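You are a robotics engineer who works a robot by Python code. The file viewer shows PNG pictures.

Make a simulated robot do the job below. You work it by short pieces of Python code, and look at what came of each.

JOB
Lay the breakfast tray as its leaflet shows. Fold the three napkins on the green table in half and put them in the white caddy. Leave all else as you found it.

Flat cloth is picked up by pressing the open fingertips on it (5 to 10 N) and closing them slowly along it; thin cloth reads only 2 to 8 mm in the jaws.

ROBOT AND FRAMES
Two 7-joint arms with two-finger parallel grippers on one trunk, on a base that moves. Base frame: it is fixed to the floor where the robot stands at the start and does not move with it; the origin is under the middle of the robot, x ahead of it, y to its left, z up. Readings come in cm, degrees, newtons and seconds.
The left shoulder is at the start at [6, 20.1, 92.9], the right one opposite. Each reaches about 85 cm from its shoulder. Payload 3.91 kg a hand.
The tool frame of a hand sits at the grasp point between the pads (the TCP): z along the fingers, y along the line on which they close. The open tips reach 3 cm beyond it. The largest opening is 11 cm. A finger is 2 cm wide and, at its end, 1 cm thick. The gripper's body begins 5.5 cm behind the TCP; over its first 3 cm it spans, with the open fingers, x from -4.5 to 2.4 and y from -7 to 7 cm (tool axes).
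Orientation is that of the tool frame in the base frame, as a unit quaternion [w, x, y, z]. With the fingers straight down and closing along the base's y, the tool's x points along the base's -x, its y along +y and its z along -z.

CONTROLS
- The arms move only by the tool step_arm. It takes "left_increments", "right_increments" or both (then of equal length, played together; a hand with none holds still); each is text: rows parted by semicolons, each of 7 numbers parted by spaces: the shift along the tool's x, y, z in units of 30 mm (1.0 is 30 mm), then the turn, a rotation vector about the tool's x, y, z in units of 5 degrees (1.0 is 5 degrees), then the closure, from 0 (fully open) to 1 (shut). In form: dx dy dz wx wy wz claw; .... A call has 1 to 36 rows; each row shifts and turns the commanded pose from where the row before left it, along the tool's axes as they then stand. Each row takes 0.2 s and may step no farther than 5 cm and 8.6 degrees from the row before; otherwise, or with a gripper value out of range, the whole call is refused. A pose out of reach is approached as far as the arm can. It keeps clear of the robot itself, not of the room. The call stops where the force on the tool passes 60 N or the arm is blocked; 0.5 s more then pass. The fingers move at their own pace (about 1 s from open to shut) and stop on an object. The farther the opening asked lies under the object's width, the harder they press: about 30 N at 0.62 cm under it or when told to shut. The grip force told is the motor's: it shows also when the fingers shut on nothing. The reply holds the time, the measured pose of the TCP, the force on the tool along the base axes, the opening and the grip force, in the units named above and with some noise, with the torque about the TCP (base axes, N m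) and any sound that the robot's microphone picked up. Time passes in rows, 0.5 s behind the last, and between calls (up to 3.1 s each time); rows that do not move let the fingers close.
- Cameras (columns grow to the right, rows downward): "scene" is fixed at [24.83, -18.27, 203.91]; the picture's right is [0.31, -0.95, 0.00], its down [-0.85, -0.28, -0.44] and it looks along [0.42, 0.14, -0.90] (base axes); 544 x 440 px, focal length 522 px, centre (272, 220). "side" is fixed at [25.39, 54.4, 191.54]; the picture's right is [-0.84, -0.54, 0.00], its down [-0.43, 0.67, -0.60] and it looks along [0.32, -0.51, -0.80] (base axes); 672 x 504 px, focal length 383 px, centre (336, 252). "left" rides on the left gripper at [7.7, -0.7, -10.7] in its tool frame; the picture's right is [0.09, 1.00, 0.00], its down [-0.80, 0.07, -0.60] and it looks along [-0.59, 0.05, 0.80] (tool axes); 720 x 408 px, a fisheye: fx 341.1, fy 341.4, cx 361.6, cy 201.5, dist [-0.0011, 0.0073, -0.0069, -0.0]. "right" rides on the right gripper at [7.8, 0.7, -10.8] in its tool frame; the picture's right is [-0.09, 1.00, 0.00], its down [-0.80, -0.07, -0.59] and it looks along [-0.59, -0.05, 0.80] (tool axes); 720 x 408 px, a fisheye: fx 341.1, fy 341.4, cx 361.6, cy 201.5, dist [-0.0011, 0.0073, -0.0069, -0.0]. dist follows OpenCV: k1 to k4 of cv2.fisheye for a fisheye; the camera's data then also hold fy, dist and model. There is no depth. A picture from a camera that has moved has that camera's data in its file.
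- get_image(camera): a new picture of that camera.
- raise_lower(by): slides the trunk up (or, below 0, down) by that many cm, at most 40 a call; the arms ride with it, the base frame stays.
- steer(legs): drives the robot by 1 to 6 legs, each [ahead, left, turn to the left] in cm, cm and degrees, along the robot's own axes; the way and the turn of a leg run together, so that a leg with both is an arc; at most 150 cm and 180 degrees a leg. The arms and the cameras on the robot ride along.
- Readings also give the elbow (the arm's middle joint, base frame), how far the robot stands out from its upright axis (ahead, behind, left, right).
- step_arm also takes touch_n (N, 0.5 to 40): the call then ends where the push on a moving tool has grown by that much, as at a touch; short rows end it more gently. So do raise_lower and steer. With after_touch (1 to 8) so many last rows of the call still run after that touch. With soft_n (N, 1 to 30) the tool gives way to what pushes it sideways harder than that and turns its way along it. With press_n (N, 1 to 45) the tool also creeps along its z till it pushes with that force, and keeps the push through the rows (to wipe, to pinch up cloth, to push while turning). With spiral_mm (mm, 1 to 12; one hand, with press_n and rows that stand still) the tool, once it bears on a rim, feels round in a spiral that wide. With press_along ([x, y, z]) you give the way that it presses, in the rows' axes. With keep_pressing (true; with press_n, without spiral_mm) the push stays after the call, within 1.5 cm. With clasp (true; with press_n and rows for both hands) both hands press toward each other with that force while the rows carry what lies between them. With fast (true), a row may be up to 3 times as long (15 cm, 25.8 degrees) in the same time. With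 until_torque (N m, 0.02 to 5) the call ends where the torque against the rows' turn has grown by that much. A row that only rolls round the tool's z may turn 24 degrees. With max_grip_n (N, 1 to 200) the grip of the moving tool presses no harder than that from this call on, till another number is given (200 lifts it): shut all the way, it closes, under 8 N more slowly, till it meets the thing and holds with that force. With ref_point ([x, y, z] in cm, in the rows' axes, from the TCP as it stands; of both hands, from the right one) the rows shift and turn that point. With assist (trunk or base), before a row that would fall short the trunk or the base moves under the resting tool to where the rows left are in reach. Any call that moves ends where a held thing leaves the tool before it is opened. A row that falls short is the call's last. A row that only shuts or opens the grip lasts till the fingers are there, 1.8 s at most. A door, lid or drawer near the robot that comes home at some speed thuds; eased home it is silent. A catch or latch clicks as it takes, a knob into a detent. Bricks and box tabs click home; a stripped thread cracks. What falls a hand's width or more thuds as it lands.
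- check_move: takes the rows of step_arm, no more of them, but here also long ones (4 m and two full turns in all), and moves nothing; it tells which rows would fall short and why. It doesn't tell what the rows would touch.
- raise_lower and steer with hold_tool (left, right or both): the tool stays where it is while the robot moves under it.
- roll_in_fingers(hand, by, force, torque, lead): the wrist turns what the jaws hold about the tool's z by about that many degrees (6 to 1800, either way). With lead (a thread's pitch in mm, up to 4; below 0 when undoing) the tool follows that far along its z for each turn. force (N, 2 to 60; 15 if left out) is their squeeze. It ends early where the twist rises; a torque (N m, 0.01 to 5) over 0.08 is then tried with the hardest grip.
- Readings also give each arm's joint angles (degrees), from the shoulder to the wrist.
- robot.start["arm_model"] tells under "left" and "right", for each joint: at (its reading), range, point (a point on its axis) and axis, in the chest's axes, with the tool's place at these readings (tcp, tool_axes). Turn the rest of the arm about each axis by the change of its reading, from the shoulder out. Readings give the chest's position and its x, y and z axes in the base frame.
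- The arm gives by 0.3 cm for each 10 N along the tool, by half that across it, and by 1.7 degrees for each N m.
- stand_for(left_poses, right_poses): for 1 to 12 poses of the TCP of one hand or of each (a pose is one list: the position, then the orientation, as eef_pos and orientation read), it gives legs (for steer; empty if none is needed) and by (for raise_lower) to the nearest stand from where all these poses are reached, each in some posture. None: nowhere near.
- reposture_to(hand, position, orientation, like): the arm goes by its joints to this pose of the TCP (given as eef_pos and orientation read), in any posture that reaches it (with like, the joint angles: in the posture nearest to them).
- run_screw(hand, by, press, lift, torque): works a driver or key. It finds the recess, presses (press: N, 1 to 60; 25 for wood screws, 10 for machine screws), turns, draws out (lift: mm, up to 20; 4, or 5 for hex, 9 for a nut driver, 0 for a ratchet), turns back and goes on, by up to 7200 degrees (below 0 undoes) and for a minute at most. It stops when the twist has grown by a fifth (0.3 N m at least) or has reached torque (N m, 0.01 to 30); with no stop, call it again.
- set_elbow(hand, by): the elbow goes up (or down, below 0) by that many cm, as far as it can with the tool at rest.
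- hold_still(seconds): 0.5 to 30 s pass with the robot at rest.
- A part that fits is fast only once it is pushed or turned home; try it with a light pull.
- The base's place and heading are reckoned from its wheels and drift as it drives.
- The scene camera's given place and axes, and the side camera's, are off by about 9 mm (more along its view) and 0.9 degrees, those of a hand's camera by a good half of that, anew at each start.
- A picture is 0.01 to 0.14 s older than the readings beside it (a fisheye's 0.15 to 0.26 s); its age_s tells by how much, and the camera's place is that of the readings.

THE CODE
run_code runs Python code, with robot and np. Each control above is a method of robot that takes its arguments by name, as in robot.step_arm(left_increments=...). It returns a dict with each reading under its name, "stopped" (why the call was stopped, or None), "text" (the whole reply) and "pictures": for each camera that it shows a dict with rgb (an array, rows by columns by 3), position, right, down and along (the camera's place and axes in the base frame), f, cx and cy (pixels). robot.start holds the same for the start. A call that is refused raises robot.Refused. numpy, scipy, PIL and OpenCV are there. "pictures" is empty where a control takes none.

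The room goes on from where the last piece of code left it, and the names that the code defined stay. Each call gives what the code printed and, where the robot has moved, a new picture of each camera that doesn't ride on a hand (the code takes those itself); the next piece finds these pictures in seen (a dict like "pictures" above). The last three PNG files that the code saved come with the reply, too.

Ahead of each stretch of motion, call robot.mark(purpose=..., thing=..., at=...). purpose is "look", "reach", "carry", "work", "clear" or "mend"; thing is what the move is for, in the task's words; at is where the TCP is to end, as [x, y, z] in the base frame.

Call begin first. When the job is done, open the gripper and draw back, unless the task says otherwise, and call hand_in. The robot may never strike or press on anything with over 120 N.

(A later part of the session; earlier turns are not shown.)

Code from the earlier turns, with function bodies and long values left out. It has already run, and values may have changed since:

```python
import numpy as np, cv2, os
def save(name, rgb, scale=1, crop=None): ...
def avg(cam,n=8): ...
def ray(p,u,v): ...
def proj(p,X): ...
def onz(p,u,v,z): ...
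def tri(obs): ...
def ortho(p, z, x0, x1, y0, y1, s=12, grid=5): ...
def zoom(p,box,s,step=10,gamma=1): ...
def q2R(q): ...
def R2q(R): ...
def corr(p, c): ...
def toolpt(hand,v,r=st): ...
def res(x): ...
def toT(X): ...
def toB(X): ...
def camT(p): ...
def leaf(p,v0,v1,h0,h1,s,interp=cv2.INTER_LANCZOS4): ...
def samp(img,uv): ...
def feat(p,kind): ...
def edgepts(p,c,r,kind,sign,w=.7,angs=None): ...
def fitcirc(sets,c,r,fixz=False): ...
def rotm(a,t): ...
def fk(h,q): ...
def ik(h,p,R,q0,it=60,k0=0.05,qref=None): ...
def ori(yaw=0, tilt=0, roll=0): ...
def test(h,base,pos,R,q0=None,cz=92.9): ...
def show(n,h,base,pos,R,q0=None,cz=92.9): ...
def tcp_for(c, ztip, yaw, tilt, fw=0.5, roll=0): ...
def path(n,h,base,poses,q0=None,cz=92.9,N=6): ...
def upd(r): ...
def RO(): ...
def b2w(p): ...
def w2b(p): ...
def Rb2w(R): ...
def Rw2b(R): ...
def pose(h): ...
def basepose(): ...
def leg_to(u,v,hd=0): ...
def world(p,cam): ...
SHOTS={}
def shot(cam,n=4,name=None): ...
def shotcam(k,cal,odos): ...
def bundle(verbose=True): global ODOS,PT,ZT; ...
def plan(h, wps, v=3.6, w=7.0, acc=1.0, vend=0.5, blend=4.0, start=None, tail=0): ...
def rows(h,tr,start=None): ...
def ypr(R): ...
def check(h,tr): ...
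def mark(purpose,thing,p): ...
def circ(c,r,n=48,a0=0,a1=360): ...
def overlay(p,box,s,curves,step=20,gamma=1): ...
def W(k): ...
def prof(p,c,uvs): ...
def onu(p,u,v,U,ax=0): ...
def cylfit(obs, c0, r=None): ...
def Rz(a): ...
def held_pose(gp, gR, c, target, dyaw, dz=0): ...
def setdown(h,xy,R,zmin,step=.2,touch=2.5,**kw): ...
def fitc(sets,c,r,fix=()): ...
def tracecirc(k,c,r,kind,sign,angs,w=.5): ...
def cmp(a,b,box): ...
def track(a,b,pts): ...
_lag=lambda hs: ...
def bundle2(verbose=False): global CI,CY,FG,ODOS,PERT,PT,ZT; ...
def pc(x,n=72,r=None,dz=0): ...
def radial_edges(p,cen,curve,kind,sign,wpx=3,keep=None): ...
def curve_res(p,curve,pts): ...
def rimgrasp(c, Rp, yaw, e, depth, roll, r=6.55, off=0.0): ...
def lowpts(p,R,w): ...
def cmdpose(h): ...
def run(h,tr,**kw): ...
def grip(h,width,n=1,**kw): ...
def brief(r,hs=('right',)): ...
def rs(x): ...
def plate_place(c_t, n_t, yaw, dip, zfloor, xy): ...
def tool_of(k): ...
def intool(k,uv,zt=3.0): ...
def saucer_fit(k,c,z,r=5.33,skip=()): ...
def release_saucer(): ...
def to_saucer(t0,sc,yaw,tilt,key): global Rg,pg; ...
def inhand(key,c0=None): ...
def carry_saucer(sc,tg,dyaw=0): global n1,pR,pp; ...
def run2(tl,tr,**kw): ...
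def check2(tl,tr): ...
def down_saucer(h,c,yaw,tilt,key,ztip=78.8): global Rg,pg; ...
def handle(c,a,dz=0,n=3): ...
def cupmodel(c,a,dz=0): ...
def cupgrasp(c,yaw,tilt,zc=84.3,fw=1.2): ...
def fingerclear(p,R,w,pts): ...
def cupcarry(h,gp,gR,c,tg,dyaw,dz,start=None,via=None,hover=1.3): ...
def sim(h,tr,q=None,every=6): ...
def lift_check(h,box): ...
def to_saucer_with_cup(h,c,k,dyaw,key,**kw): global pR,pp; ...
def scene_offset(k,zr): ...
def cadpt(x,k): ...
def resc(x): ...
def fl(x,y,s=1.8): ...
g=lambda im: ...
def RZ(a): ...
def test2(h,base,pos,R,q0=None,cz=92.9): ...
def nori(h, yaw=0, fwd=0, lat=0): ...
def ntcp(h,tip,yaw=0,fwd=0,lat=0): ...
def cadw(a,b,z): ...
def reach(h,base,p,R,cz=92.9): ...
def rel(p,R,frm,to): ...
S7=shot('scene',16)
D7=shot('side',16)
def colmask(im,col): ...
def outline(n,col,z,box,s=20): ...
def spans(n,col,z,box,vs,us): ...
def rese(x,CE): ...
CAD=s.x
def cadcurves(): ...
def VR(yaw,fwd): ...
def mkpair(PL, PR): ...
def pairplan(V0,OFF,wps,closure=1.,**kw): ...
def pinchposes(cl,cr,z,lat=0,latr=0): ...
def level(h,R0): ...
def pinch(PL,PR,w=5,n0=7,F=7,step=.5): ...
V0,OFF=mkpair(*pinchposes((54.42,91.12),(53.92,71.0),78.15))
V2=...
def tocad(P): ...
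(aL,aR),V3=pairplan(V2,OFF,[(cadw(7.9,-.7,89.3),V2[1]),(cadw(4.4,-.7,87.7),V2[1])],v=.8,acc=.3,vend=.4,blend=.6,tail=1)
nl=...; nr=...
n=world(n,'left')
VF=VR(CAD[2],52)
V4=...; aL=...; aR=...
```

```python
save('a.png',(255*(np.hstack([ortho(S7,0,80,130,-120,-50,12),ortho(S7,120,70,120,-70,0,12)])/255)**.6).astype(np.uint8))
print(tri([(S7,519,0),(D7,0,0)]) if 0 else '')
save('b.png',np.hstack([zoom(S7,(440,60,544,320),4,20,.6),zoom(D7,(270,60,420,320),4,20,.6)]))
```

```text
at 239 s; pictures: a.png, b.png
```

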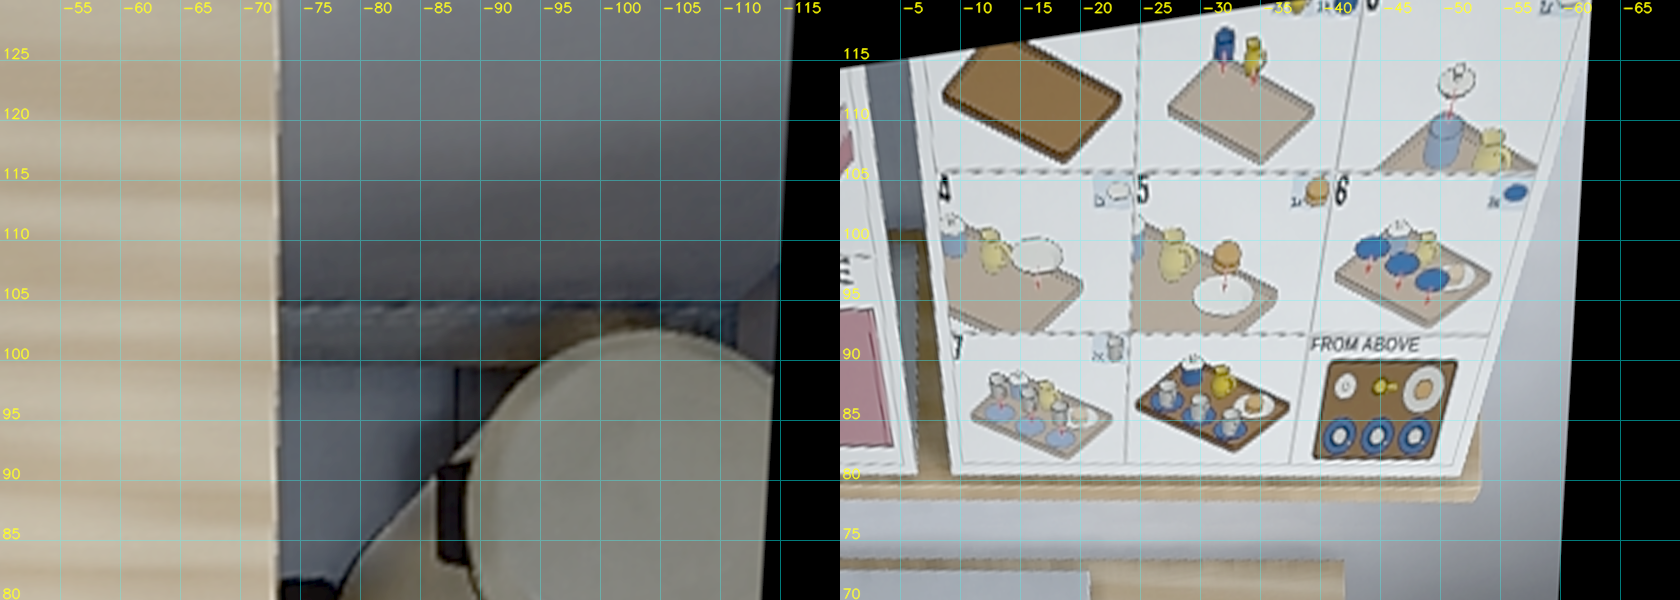

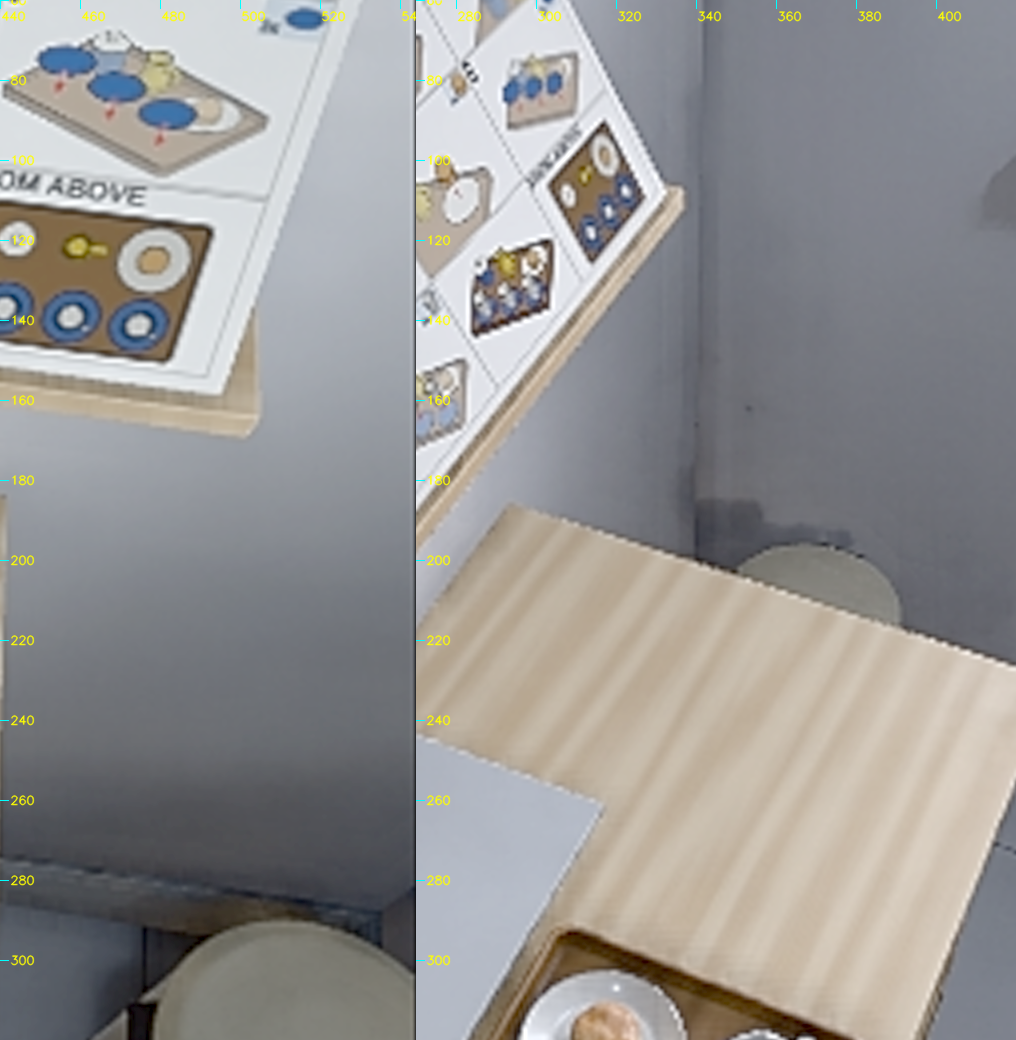

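```python
mark('mend','yellow napkin',aR[-1][0])
r=run2(aL,aR)
nl=shot('left',6,'L39'); nr=shot('right',6,'R39')
save('a.png',np.vstack([overlay(nl,(0,0,400,260),3.5,cadcurves(),50,.7),overlay(nr,(320,0,720,260),3.5,cadcurves(),50)]))
```

```text
left t 242.1 pos [96.63 91.42 92.63] yaw/tilt -15.2 51.9 F [-0.1, -0.4, 0.0] M [-0.01, 0.09, 0.01] w 0.21 gf 30.1 q [20, 55, 41, 54, -56, 34, -86]
right t 242.1 pos [91.35 72.   92.57] yaw/tilt -15.4 52.1 F [0.3, 0.3, -0.3] M [-0.01, 0.05, 0.0] w 0.18 gf 30.4 q [-38, 68, -20, 44, -45, 45, -26]
  >> ['left_mean force: [-0.21, -0.05, 0.21]', 'right_mean force: [0.42, 0.36, -0.37]']
at 243 s; pictures: scene, side, a.png
```

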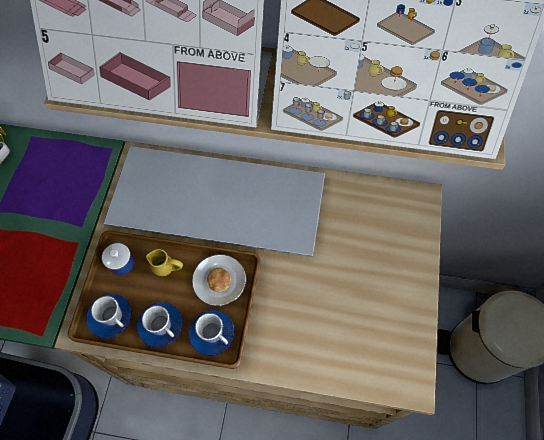

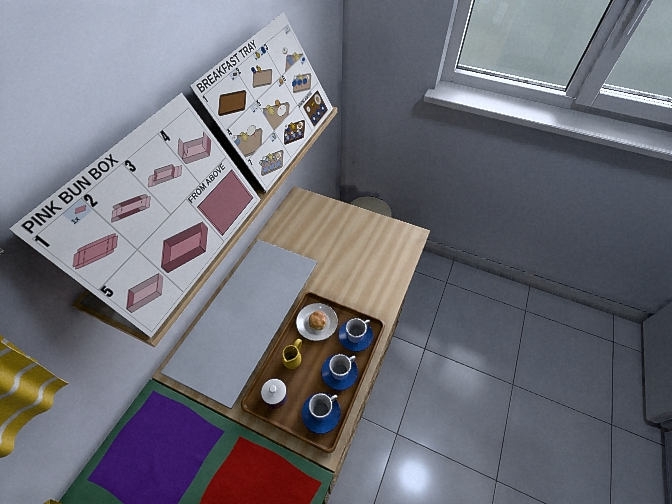

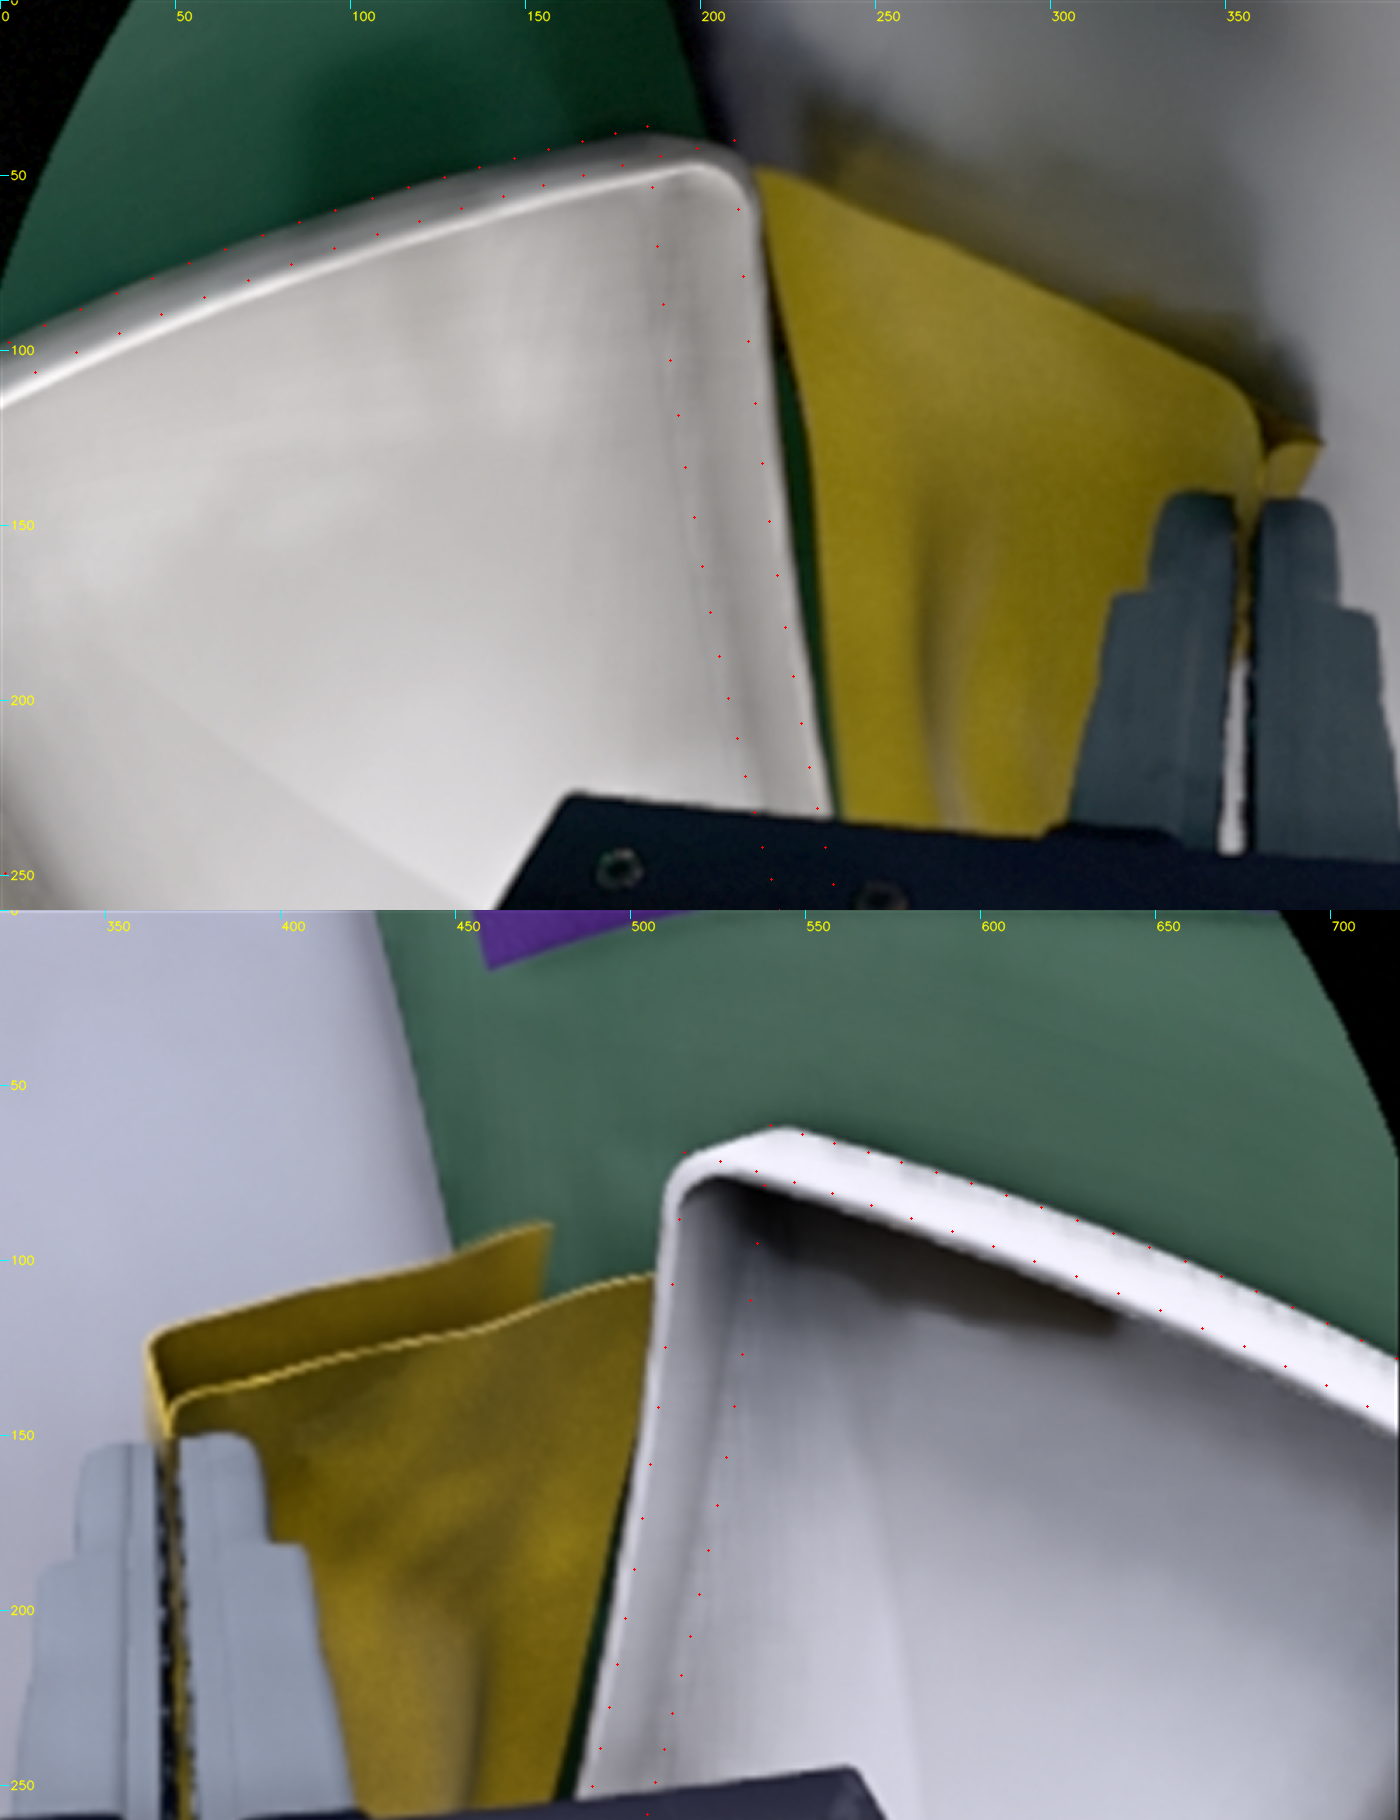

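```python
(aL,aR),V5=pairplan(V4,OFF,[(cadw(5.5,-.7,88.3),VR(CAD[2],46)),(cadw(.5,-.7,84),VR(CAD[2],38)),(cadw(-2.5,-.7,81.2),VR(CAD[2],33))],v=1.1,acc=.3,vend=.4,blend=2,tail=1)
if check2(aL,aR):
    mark('carry','yellow napkin',aR[-1][0])
    r=run2(aL,aR)
    nl=shot('left',6,'L40'); nr=shot('right',6,'R40')
    save('a.png',np.vstack([overlay(nl,(200,0,600,260),3.5,cadcurves(),50,.7),overlay(nr,(120,0,520,260),3.5,cadcurves(),50)]))
```

```text
18 rows: every row is in reach
left t 246.5 pos [85.   94.57 83.59] yaw/tilt -15.2 33.0 F [-0.4, -0.5, -0.1] M [0.02, -0.03, 0.02] w 0.21 gf 30.2 q [28, 45, 35, 78, -54, 38, -80]
right t 246.5 pos [79.72 75.09 83.72] yaw/tilt -15.0 32.9 F [0.4, -0.2, -0.3] M [0.03, 0.01, 0.02] w 0.18 gf 29.5 q [-42, 62, -14, 66, -39, 46, -22]
at 247 s; pictures: scene, side, a.png
```

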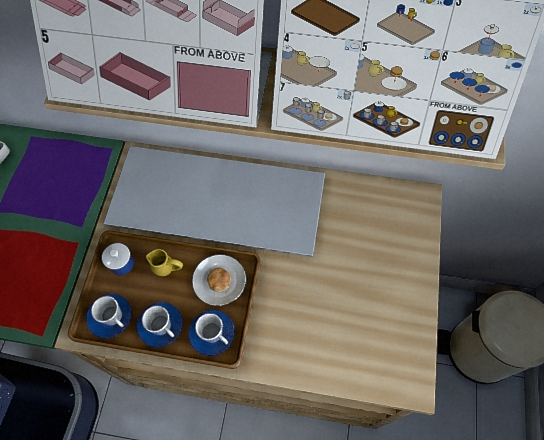

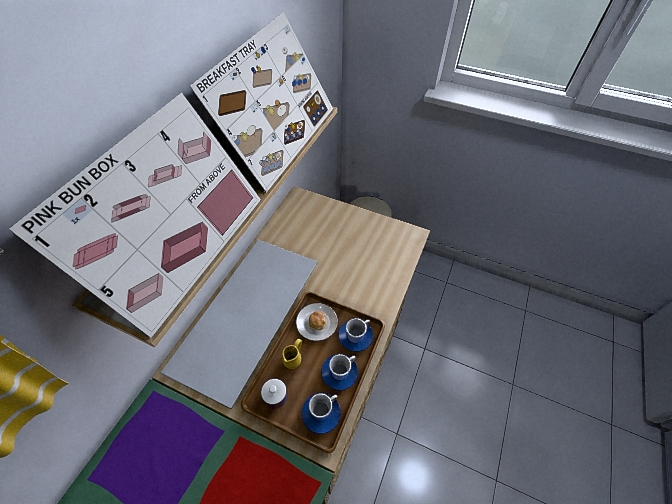

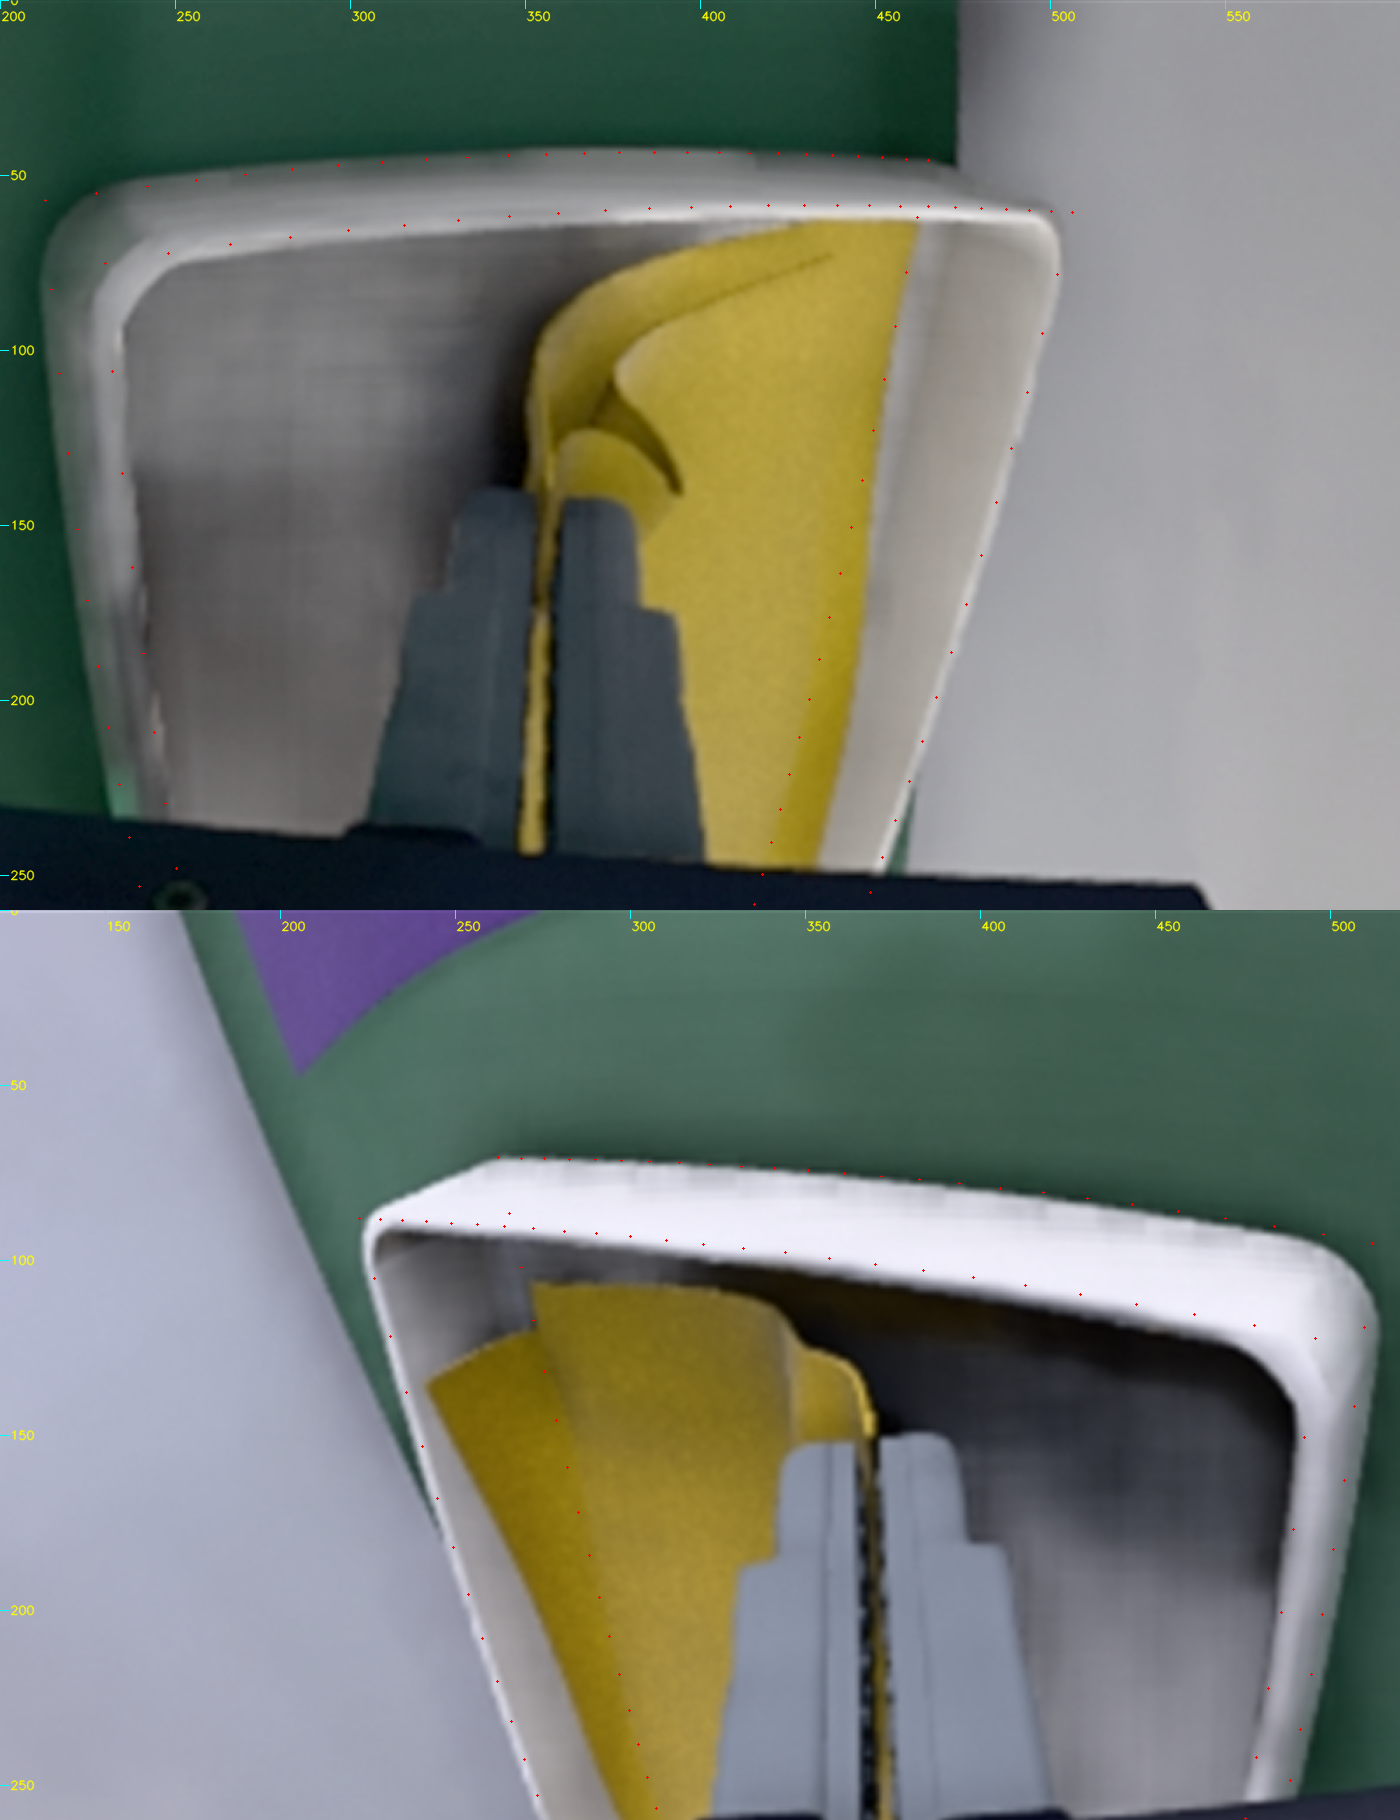

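```python
def ona(n,u,v,a):
    o=tocad(n['position']); d=ray(n,u,v)@RZ(CAD[2]); return o+d*(a-o[0])/d[0]
print('right bottom',[ona(nr,*uv,7.8).round(1) for uv in[(242,135.7),(265,185),(297,258)]])
print('right top',[tocad(onz(nr,*uv,78.7)).round(1) for uv in[(271.7,106.6),(283,160),(297,215),(308,258)]])
print('left bottom',[ona(nl,*uv,7.8).round(1) for uv in[(462,64),(451,130),(443,200),(434,247)]])
print('left top',[tocad(onz(nl,*uv,78.7)).round(1) for uv in[(438,73),(438,130),(428,200),(421,247)]])
save('a.png',np.hstack([zoom(nl,(330,50,490,250),5.5,20,.8),zoom(nr,(220,80,380,280),5.5,20,.7)]))
```

```text
right bottom [array([  7.8, -10.9,  81. ]), array([ 7.8, -6.4, 80.2]), array([ 7.8,  2.2, 79.3])]
right top [array([  6.8, -12.2,  78.7]), array([ 6.9, -7.9, 78.7]), array([ 6.9, -2.8, 78.7]), array([ 7. ,  2.3, 78.7])]
left bottom [array([ 7.8, 13.2, 78.1]), array([ 7.8,  8.2, 78.3]), array([ 7.8,  2.4, 79.3]), array([ 7.8, -2.5, 79.8])]
left top [array([ 4.9, 12.8, 78.7]), array([ 5.9,  8.6, 78.7]), array([ 6.6,  2.4, 78.7]), array([ 7.3, -3.2, 78.7])]
at 247 s; pictures: a.png
```

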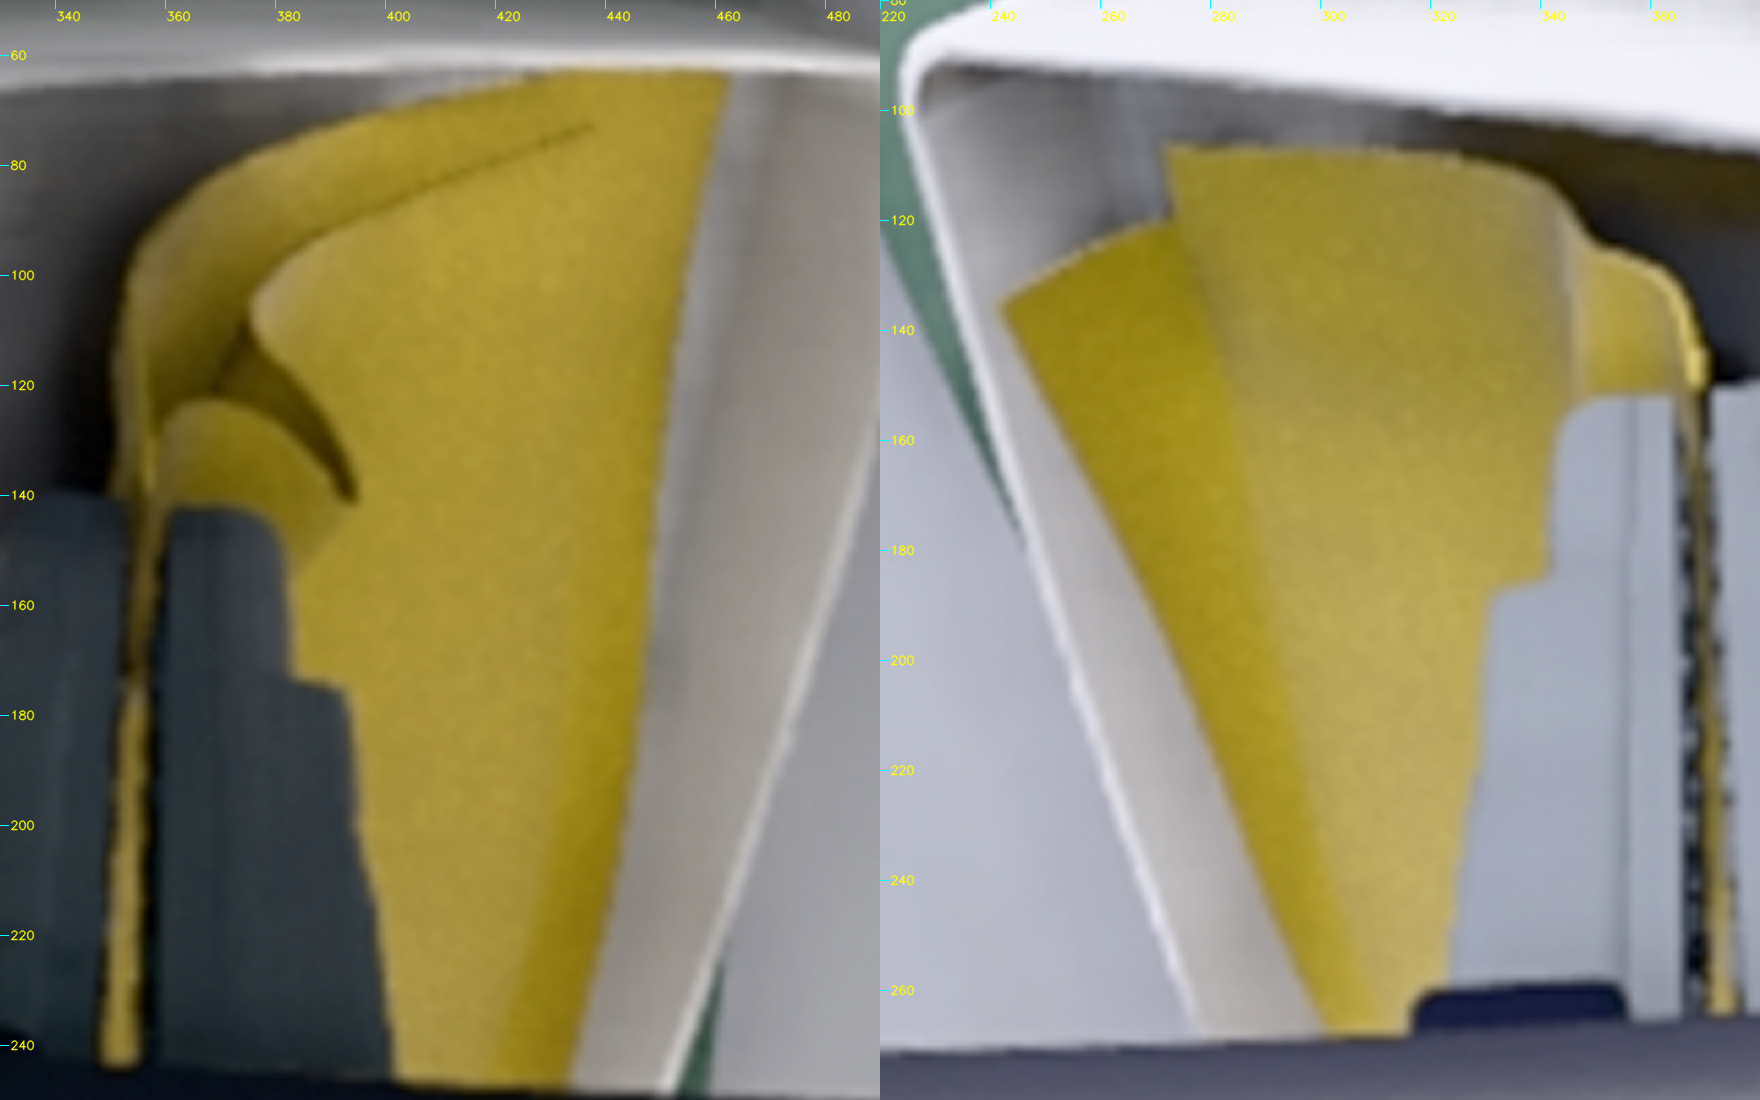

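```python
(aL,aR),V6=pairplan(V5,OFF,[(cadw(-4.9,-.7,80.4),VR(CAD[2],27))],v=.7,acc=.3,vend=.3,tail=2)
mark('carry','yellow napkin',aR[-1][0])
r=run2(aL,aR)
nl=shot('left',6,'L41'); nr=shot('right',6,'R41')
save('a.png',np.vstack([overlay(nl,(220,0,620,260),3.5,cadcurves(),50,.7),overlay(nr,(100,0,500,260),3.5,cadcurves(),50,.7)]))
```

```text
left t 248.0 pos [82.9  95.14 83.  ] yaw/tilt -14.6 27.2 F [-0.3, -0.4, 0.2] M [0.03, -0.01, 0.02] w 0.21 gf 29.7 q [29, 45, 37, 79, -53, 44, -80]
right t 248.0 pos [77.64 75.65 83.01] yaw/tilt -15.1 27.1 F [0.5, 0.1, -0.1] M [0.0, 0.02, -0.01] w 0.18 gf 30.3 q [-41, 61, -11, 67, -35, 50, -24]
  >> ['left_mean force: [-0.23, -0.36, 0.22]', 'right_mean force: [0.35, 0.09, -0.18]']
at 248 s; pictures: scene, side, a.png
```

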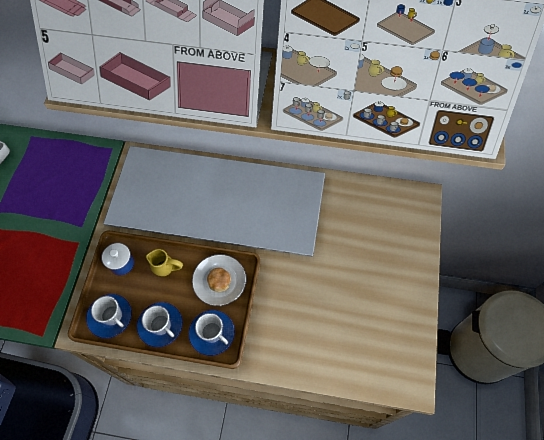

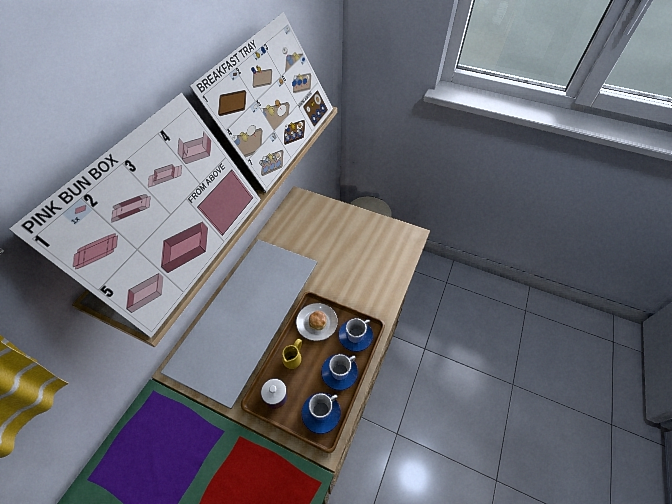

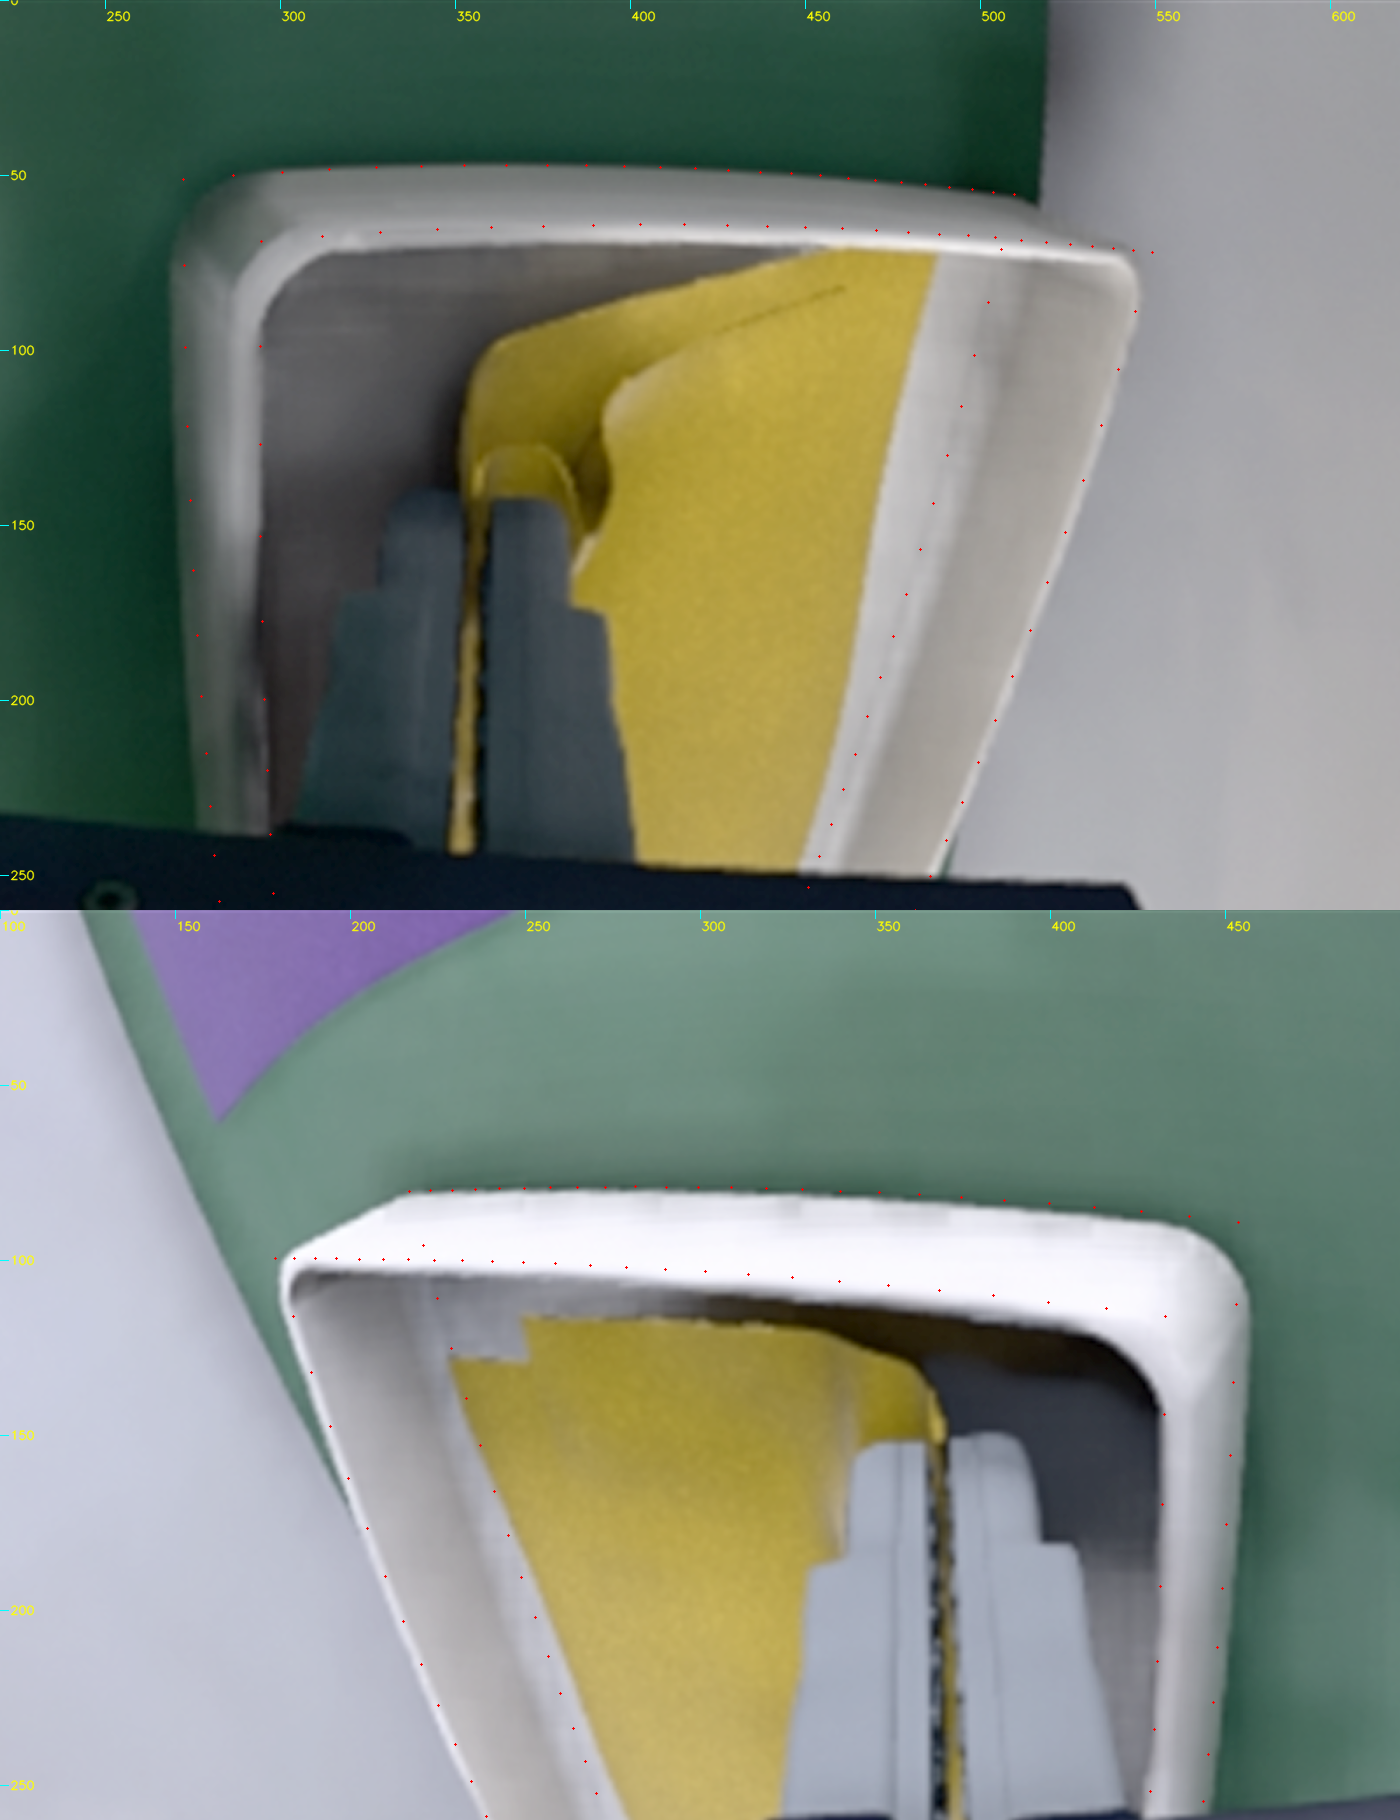

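```python
def cl(w): return float(np.clip(1-w/11,0,1))
def release(V,OFF,w=2.2,back=(-9,-3,91),tiltb=15,yawb=-12,wb=5):
    p,R=V; n=R[:,0]; zt=-R[:,2]
    out=[[],[]]
    for f in(.5,1,1):
        for i,h in enumerate(('left','right')): out[i].append((p+n*f*(w/2-.2)+R@OFF[h][0],R@OFF[h][1],cl(w)))
    p1=p+n*(w/2-.2)
    (a,b),Ve=pairplan((p1,R),OFF,[(p1-zt*3+[0,0,1.5],R),(cadw(*back),VR(yawb,tiltb))],closure=cl(w),v=1.8,acc=.3,vend=.8,blend=2,tail=2)
    for i,t in enumerate((a,b)): out[i]+=[(x[0],x[1],cl(wb) if x[0][2]>87.5 else cl(w)) for x in t]
    return out,Ve
(aL,aR),V7=release(V6,OFF)
mark('clear','yellow napkin',aR[-1][0])
r=run2(aL,aR)
nl=shot('left',6,'L42'); nr=shot('right',6,'R42')
save('a.png',np.vstack([nl['rgb'],nr['rgb']]),1.8)
def cadortho(n,z=78.6,s=28):
    a=11-(np.arange(22*s)+.5)/s; b=17-(np.arange(34*s)+.5)/s; A,B=np.meshgrid(a,b,indexing='ij')
    P=np.stack([A,B,np.full_like(A,z)],-1)@RZ(CAD[2]).T+[CAD[0],CAD[1],0]; uv=proj(n,P).astype(np.float32)
    im=cv2.remap(n['rgb'],uv[...,0],uv[...,1],cv2.INTER_CUBIC); im=(255*(im/255)**.75).astype(np.uint8)
    for x in range(-10,11,2): cv2.line(im,(0,int((11-x)*s)),(14,int((11-x)*s)),(0,255,255)); cv2.putText(im,str(x),(16,int((11-x)*s)+4),0,.45,(0,255,255),1,cv2.LINE_AA)
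    for x in range(-16,17,2): cv2.line(im,(int((17-x)*s),0),(int((17-x)*s),12),(0,255,255)); cv2.putText(im,str(x),(int((17-x)*s)-8,26),0,.45,(0,255,255),1,cv2.LINE_AA)
    return im
save('b.png',np.hstack([cadortho(nl),cadortho(nr)]))
```

```text
left t 251.2 pos [78.41 93.97 93.91] yaw/tilt -13.4 15.0 F [-0.1, -0.4, 0.1] M [0.04, 0.02, 0.01] w 4.99 gf 0.0 q [22, 36, 39, 71, -44, 71, -81]
right t 251.2 pos [74.19 74.22 93.89] yaw/tilt -12.5 15.0 F [0.5, -0.3, -0.4] M [0.04, 0.04, 0.01] w 4.99 gf 0.1 q [-38, 51, -3, 59, -26, 72, -39]
  >> ['left_mean force: [-0.21, -0.46, 0.05]', 'right_mean force: [0.3, -0.27, -0.17]']
at 251 s; pictures: scene, side, a.png, b.png
```

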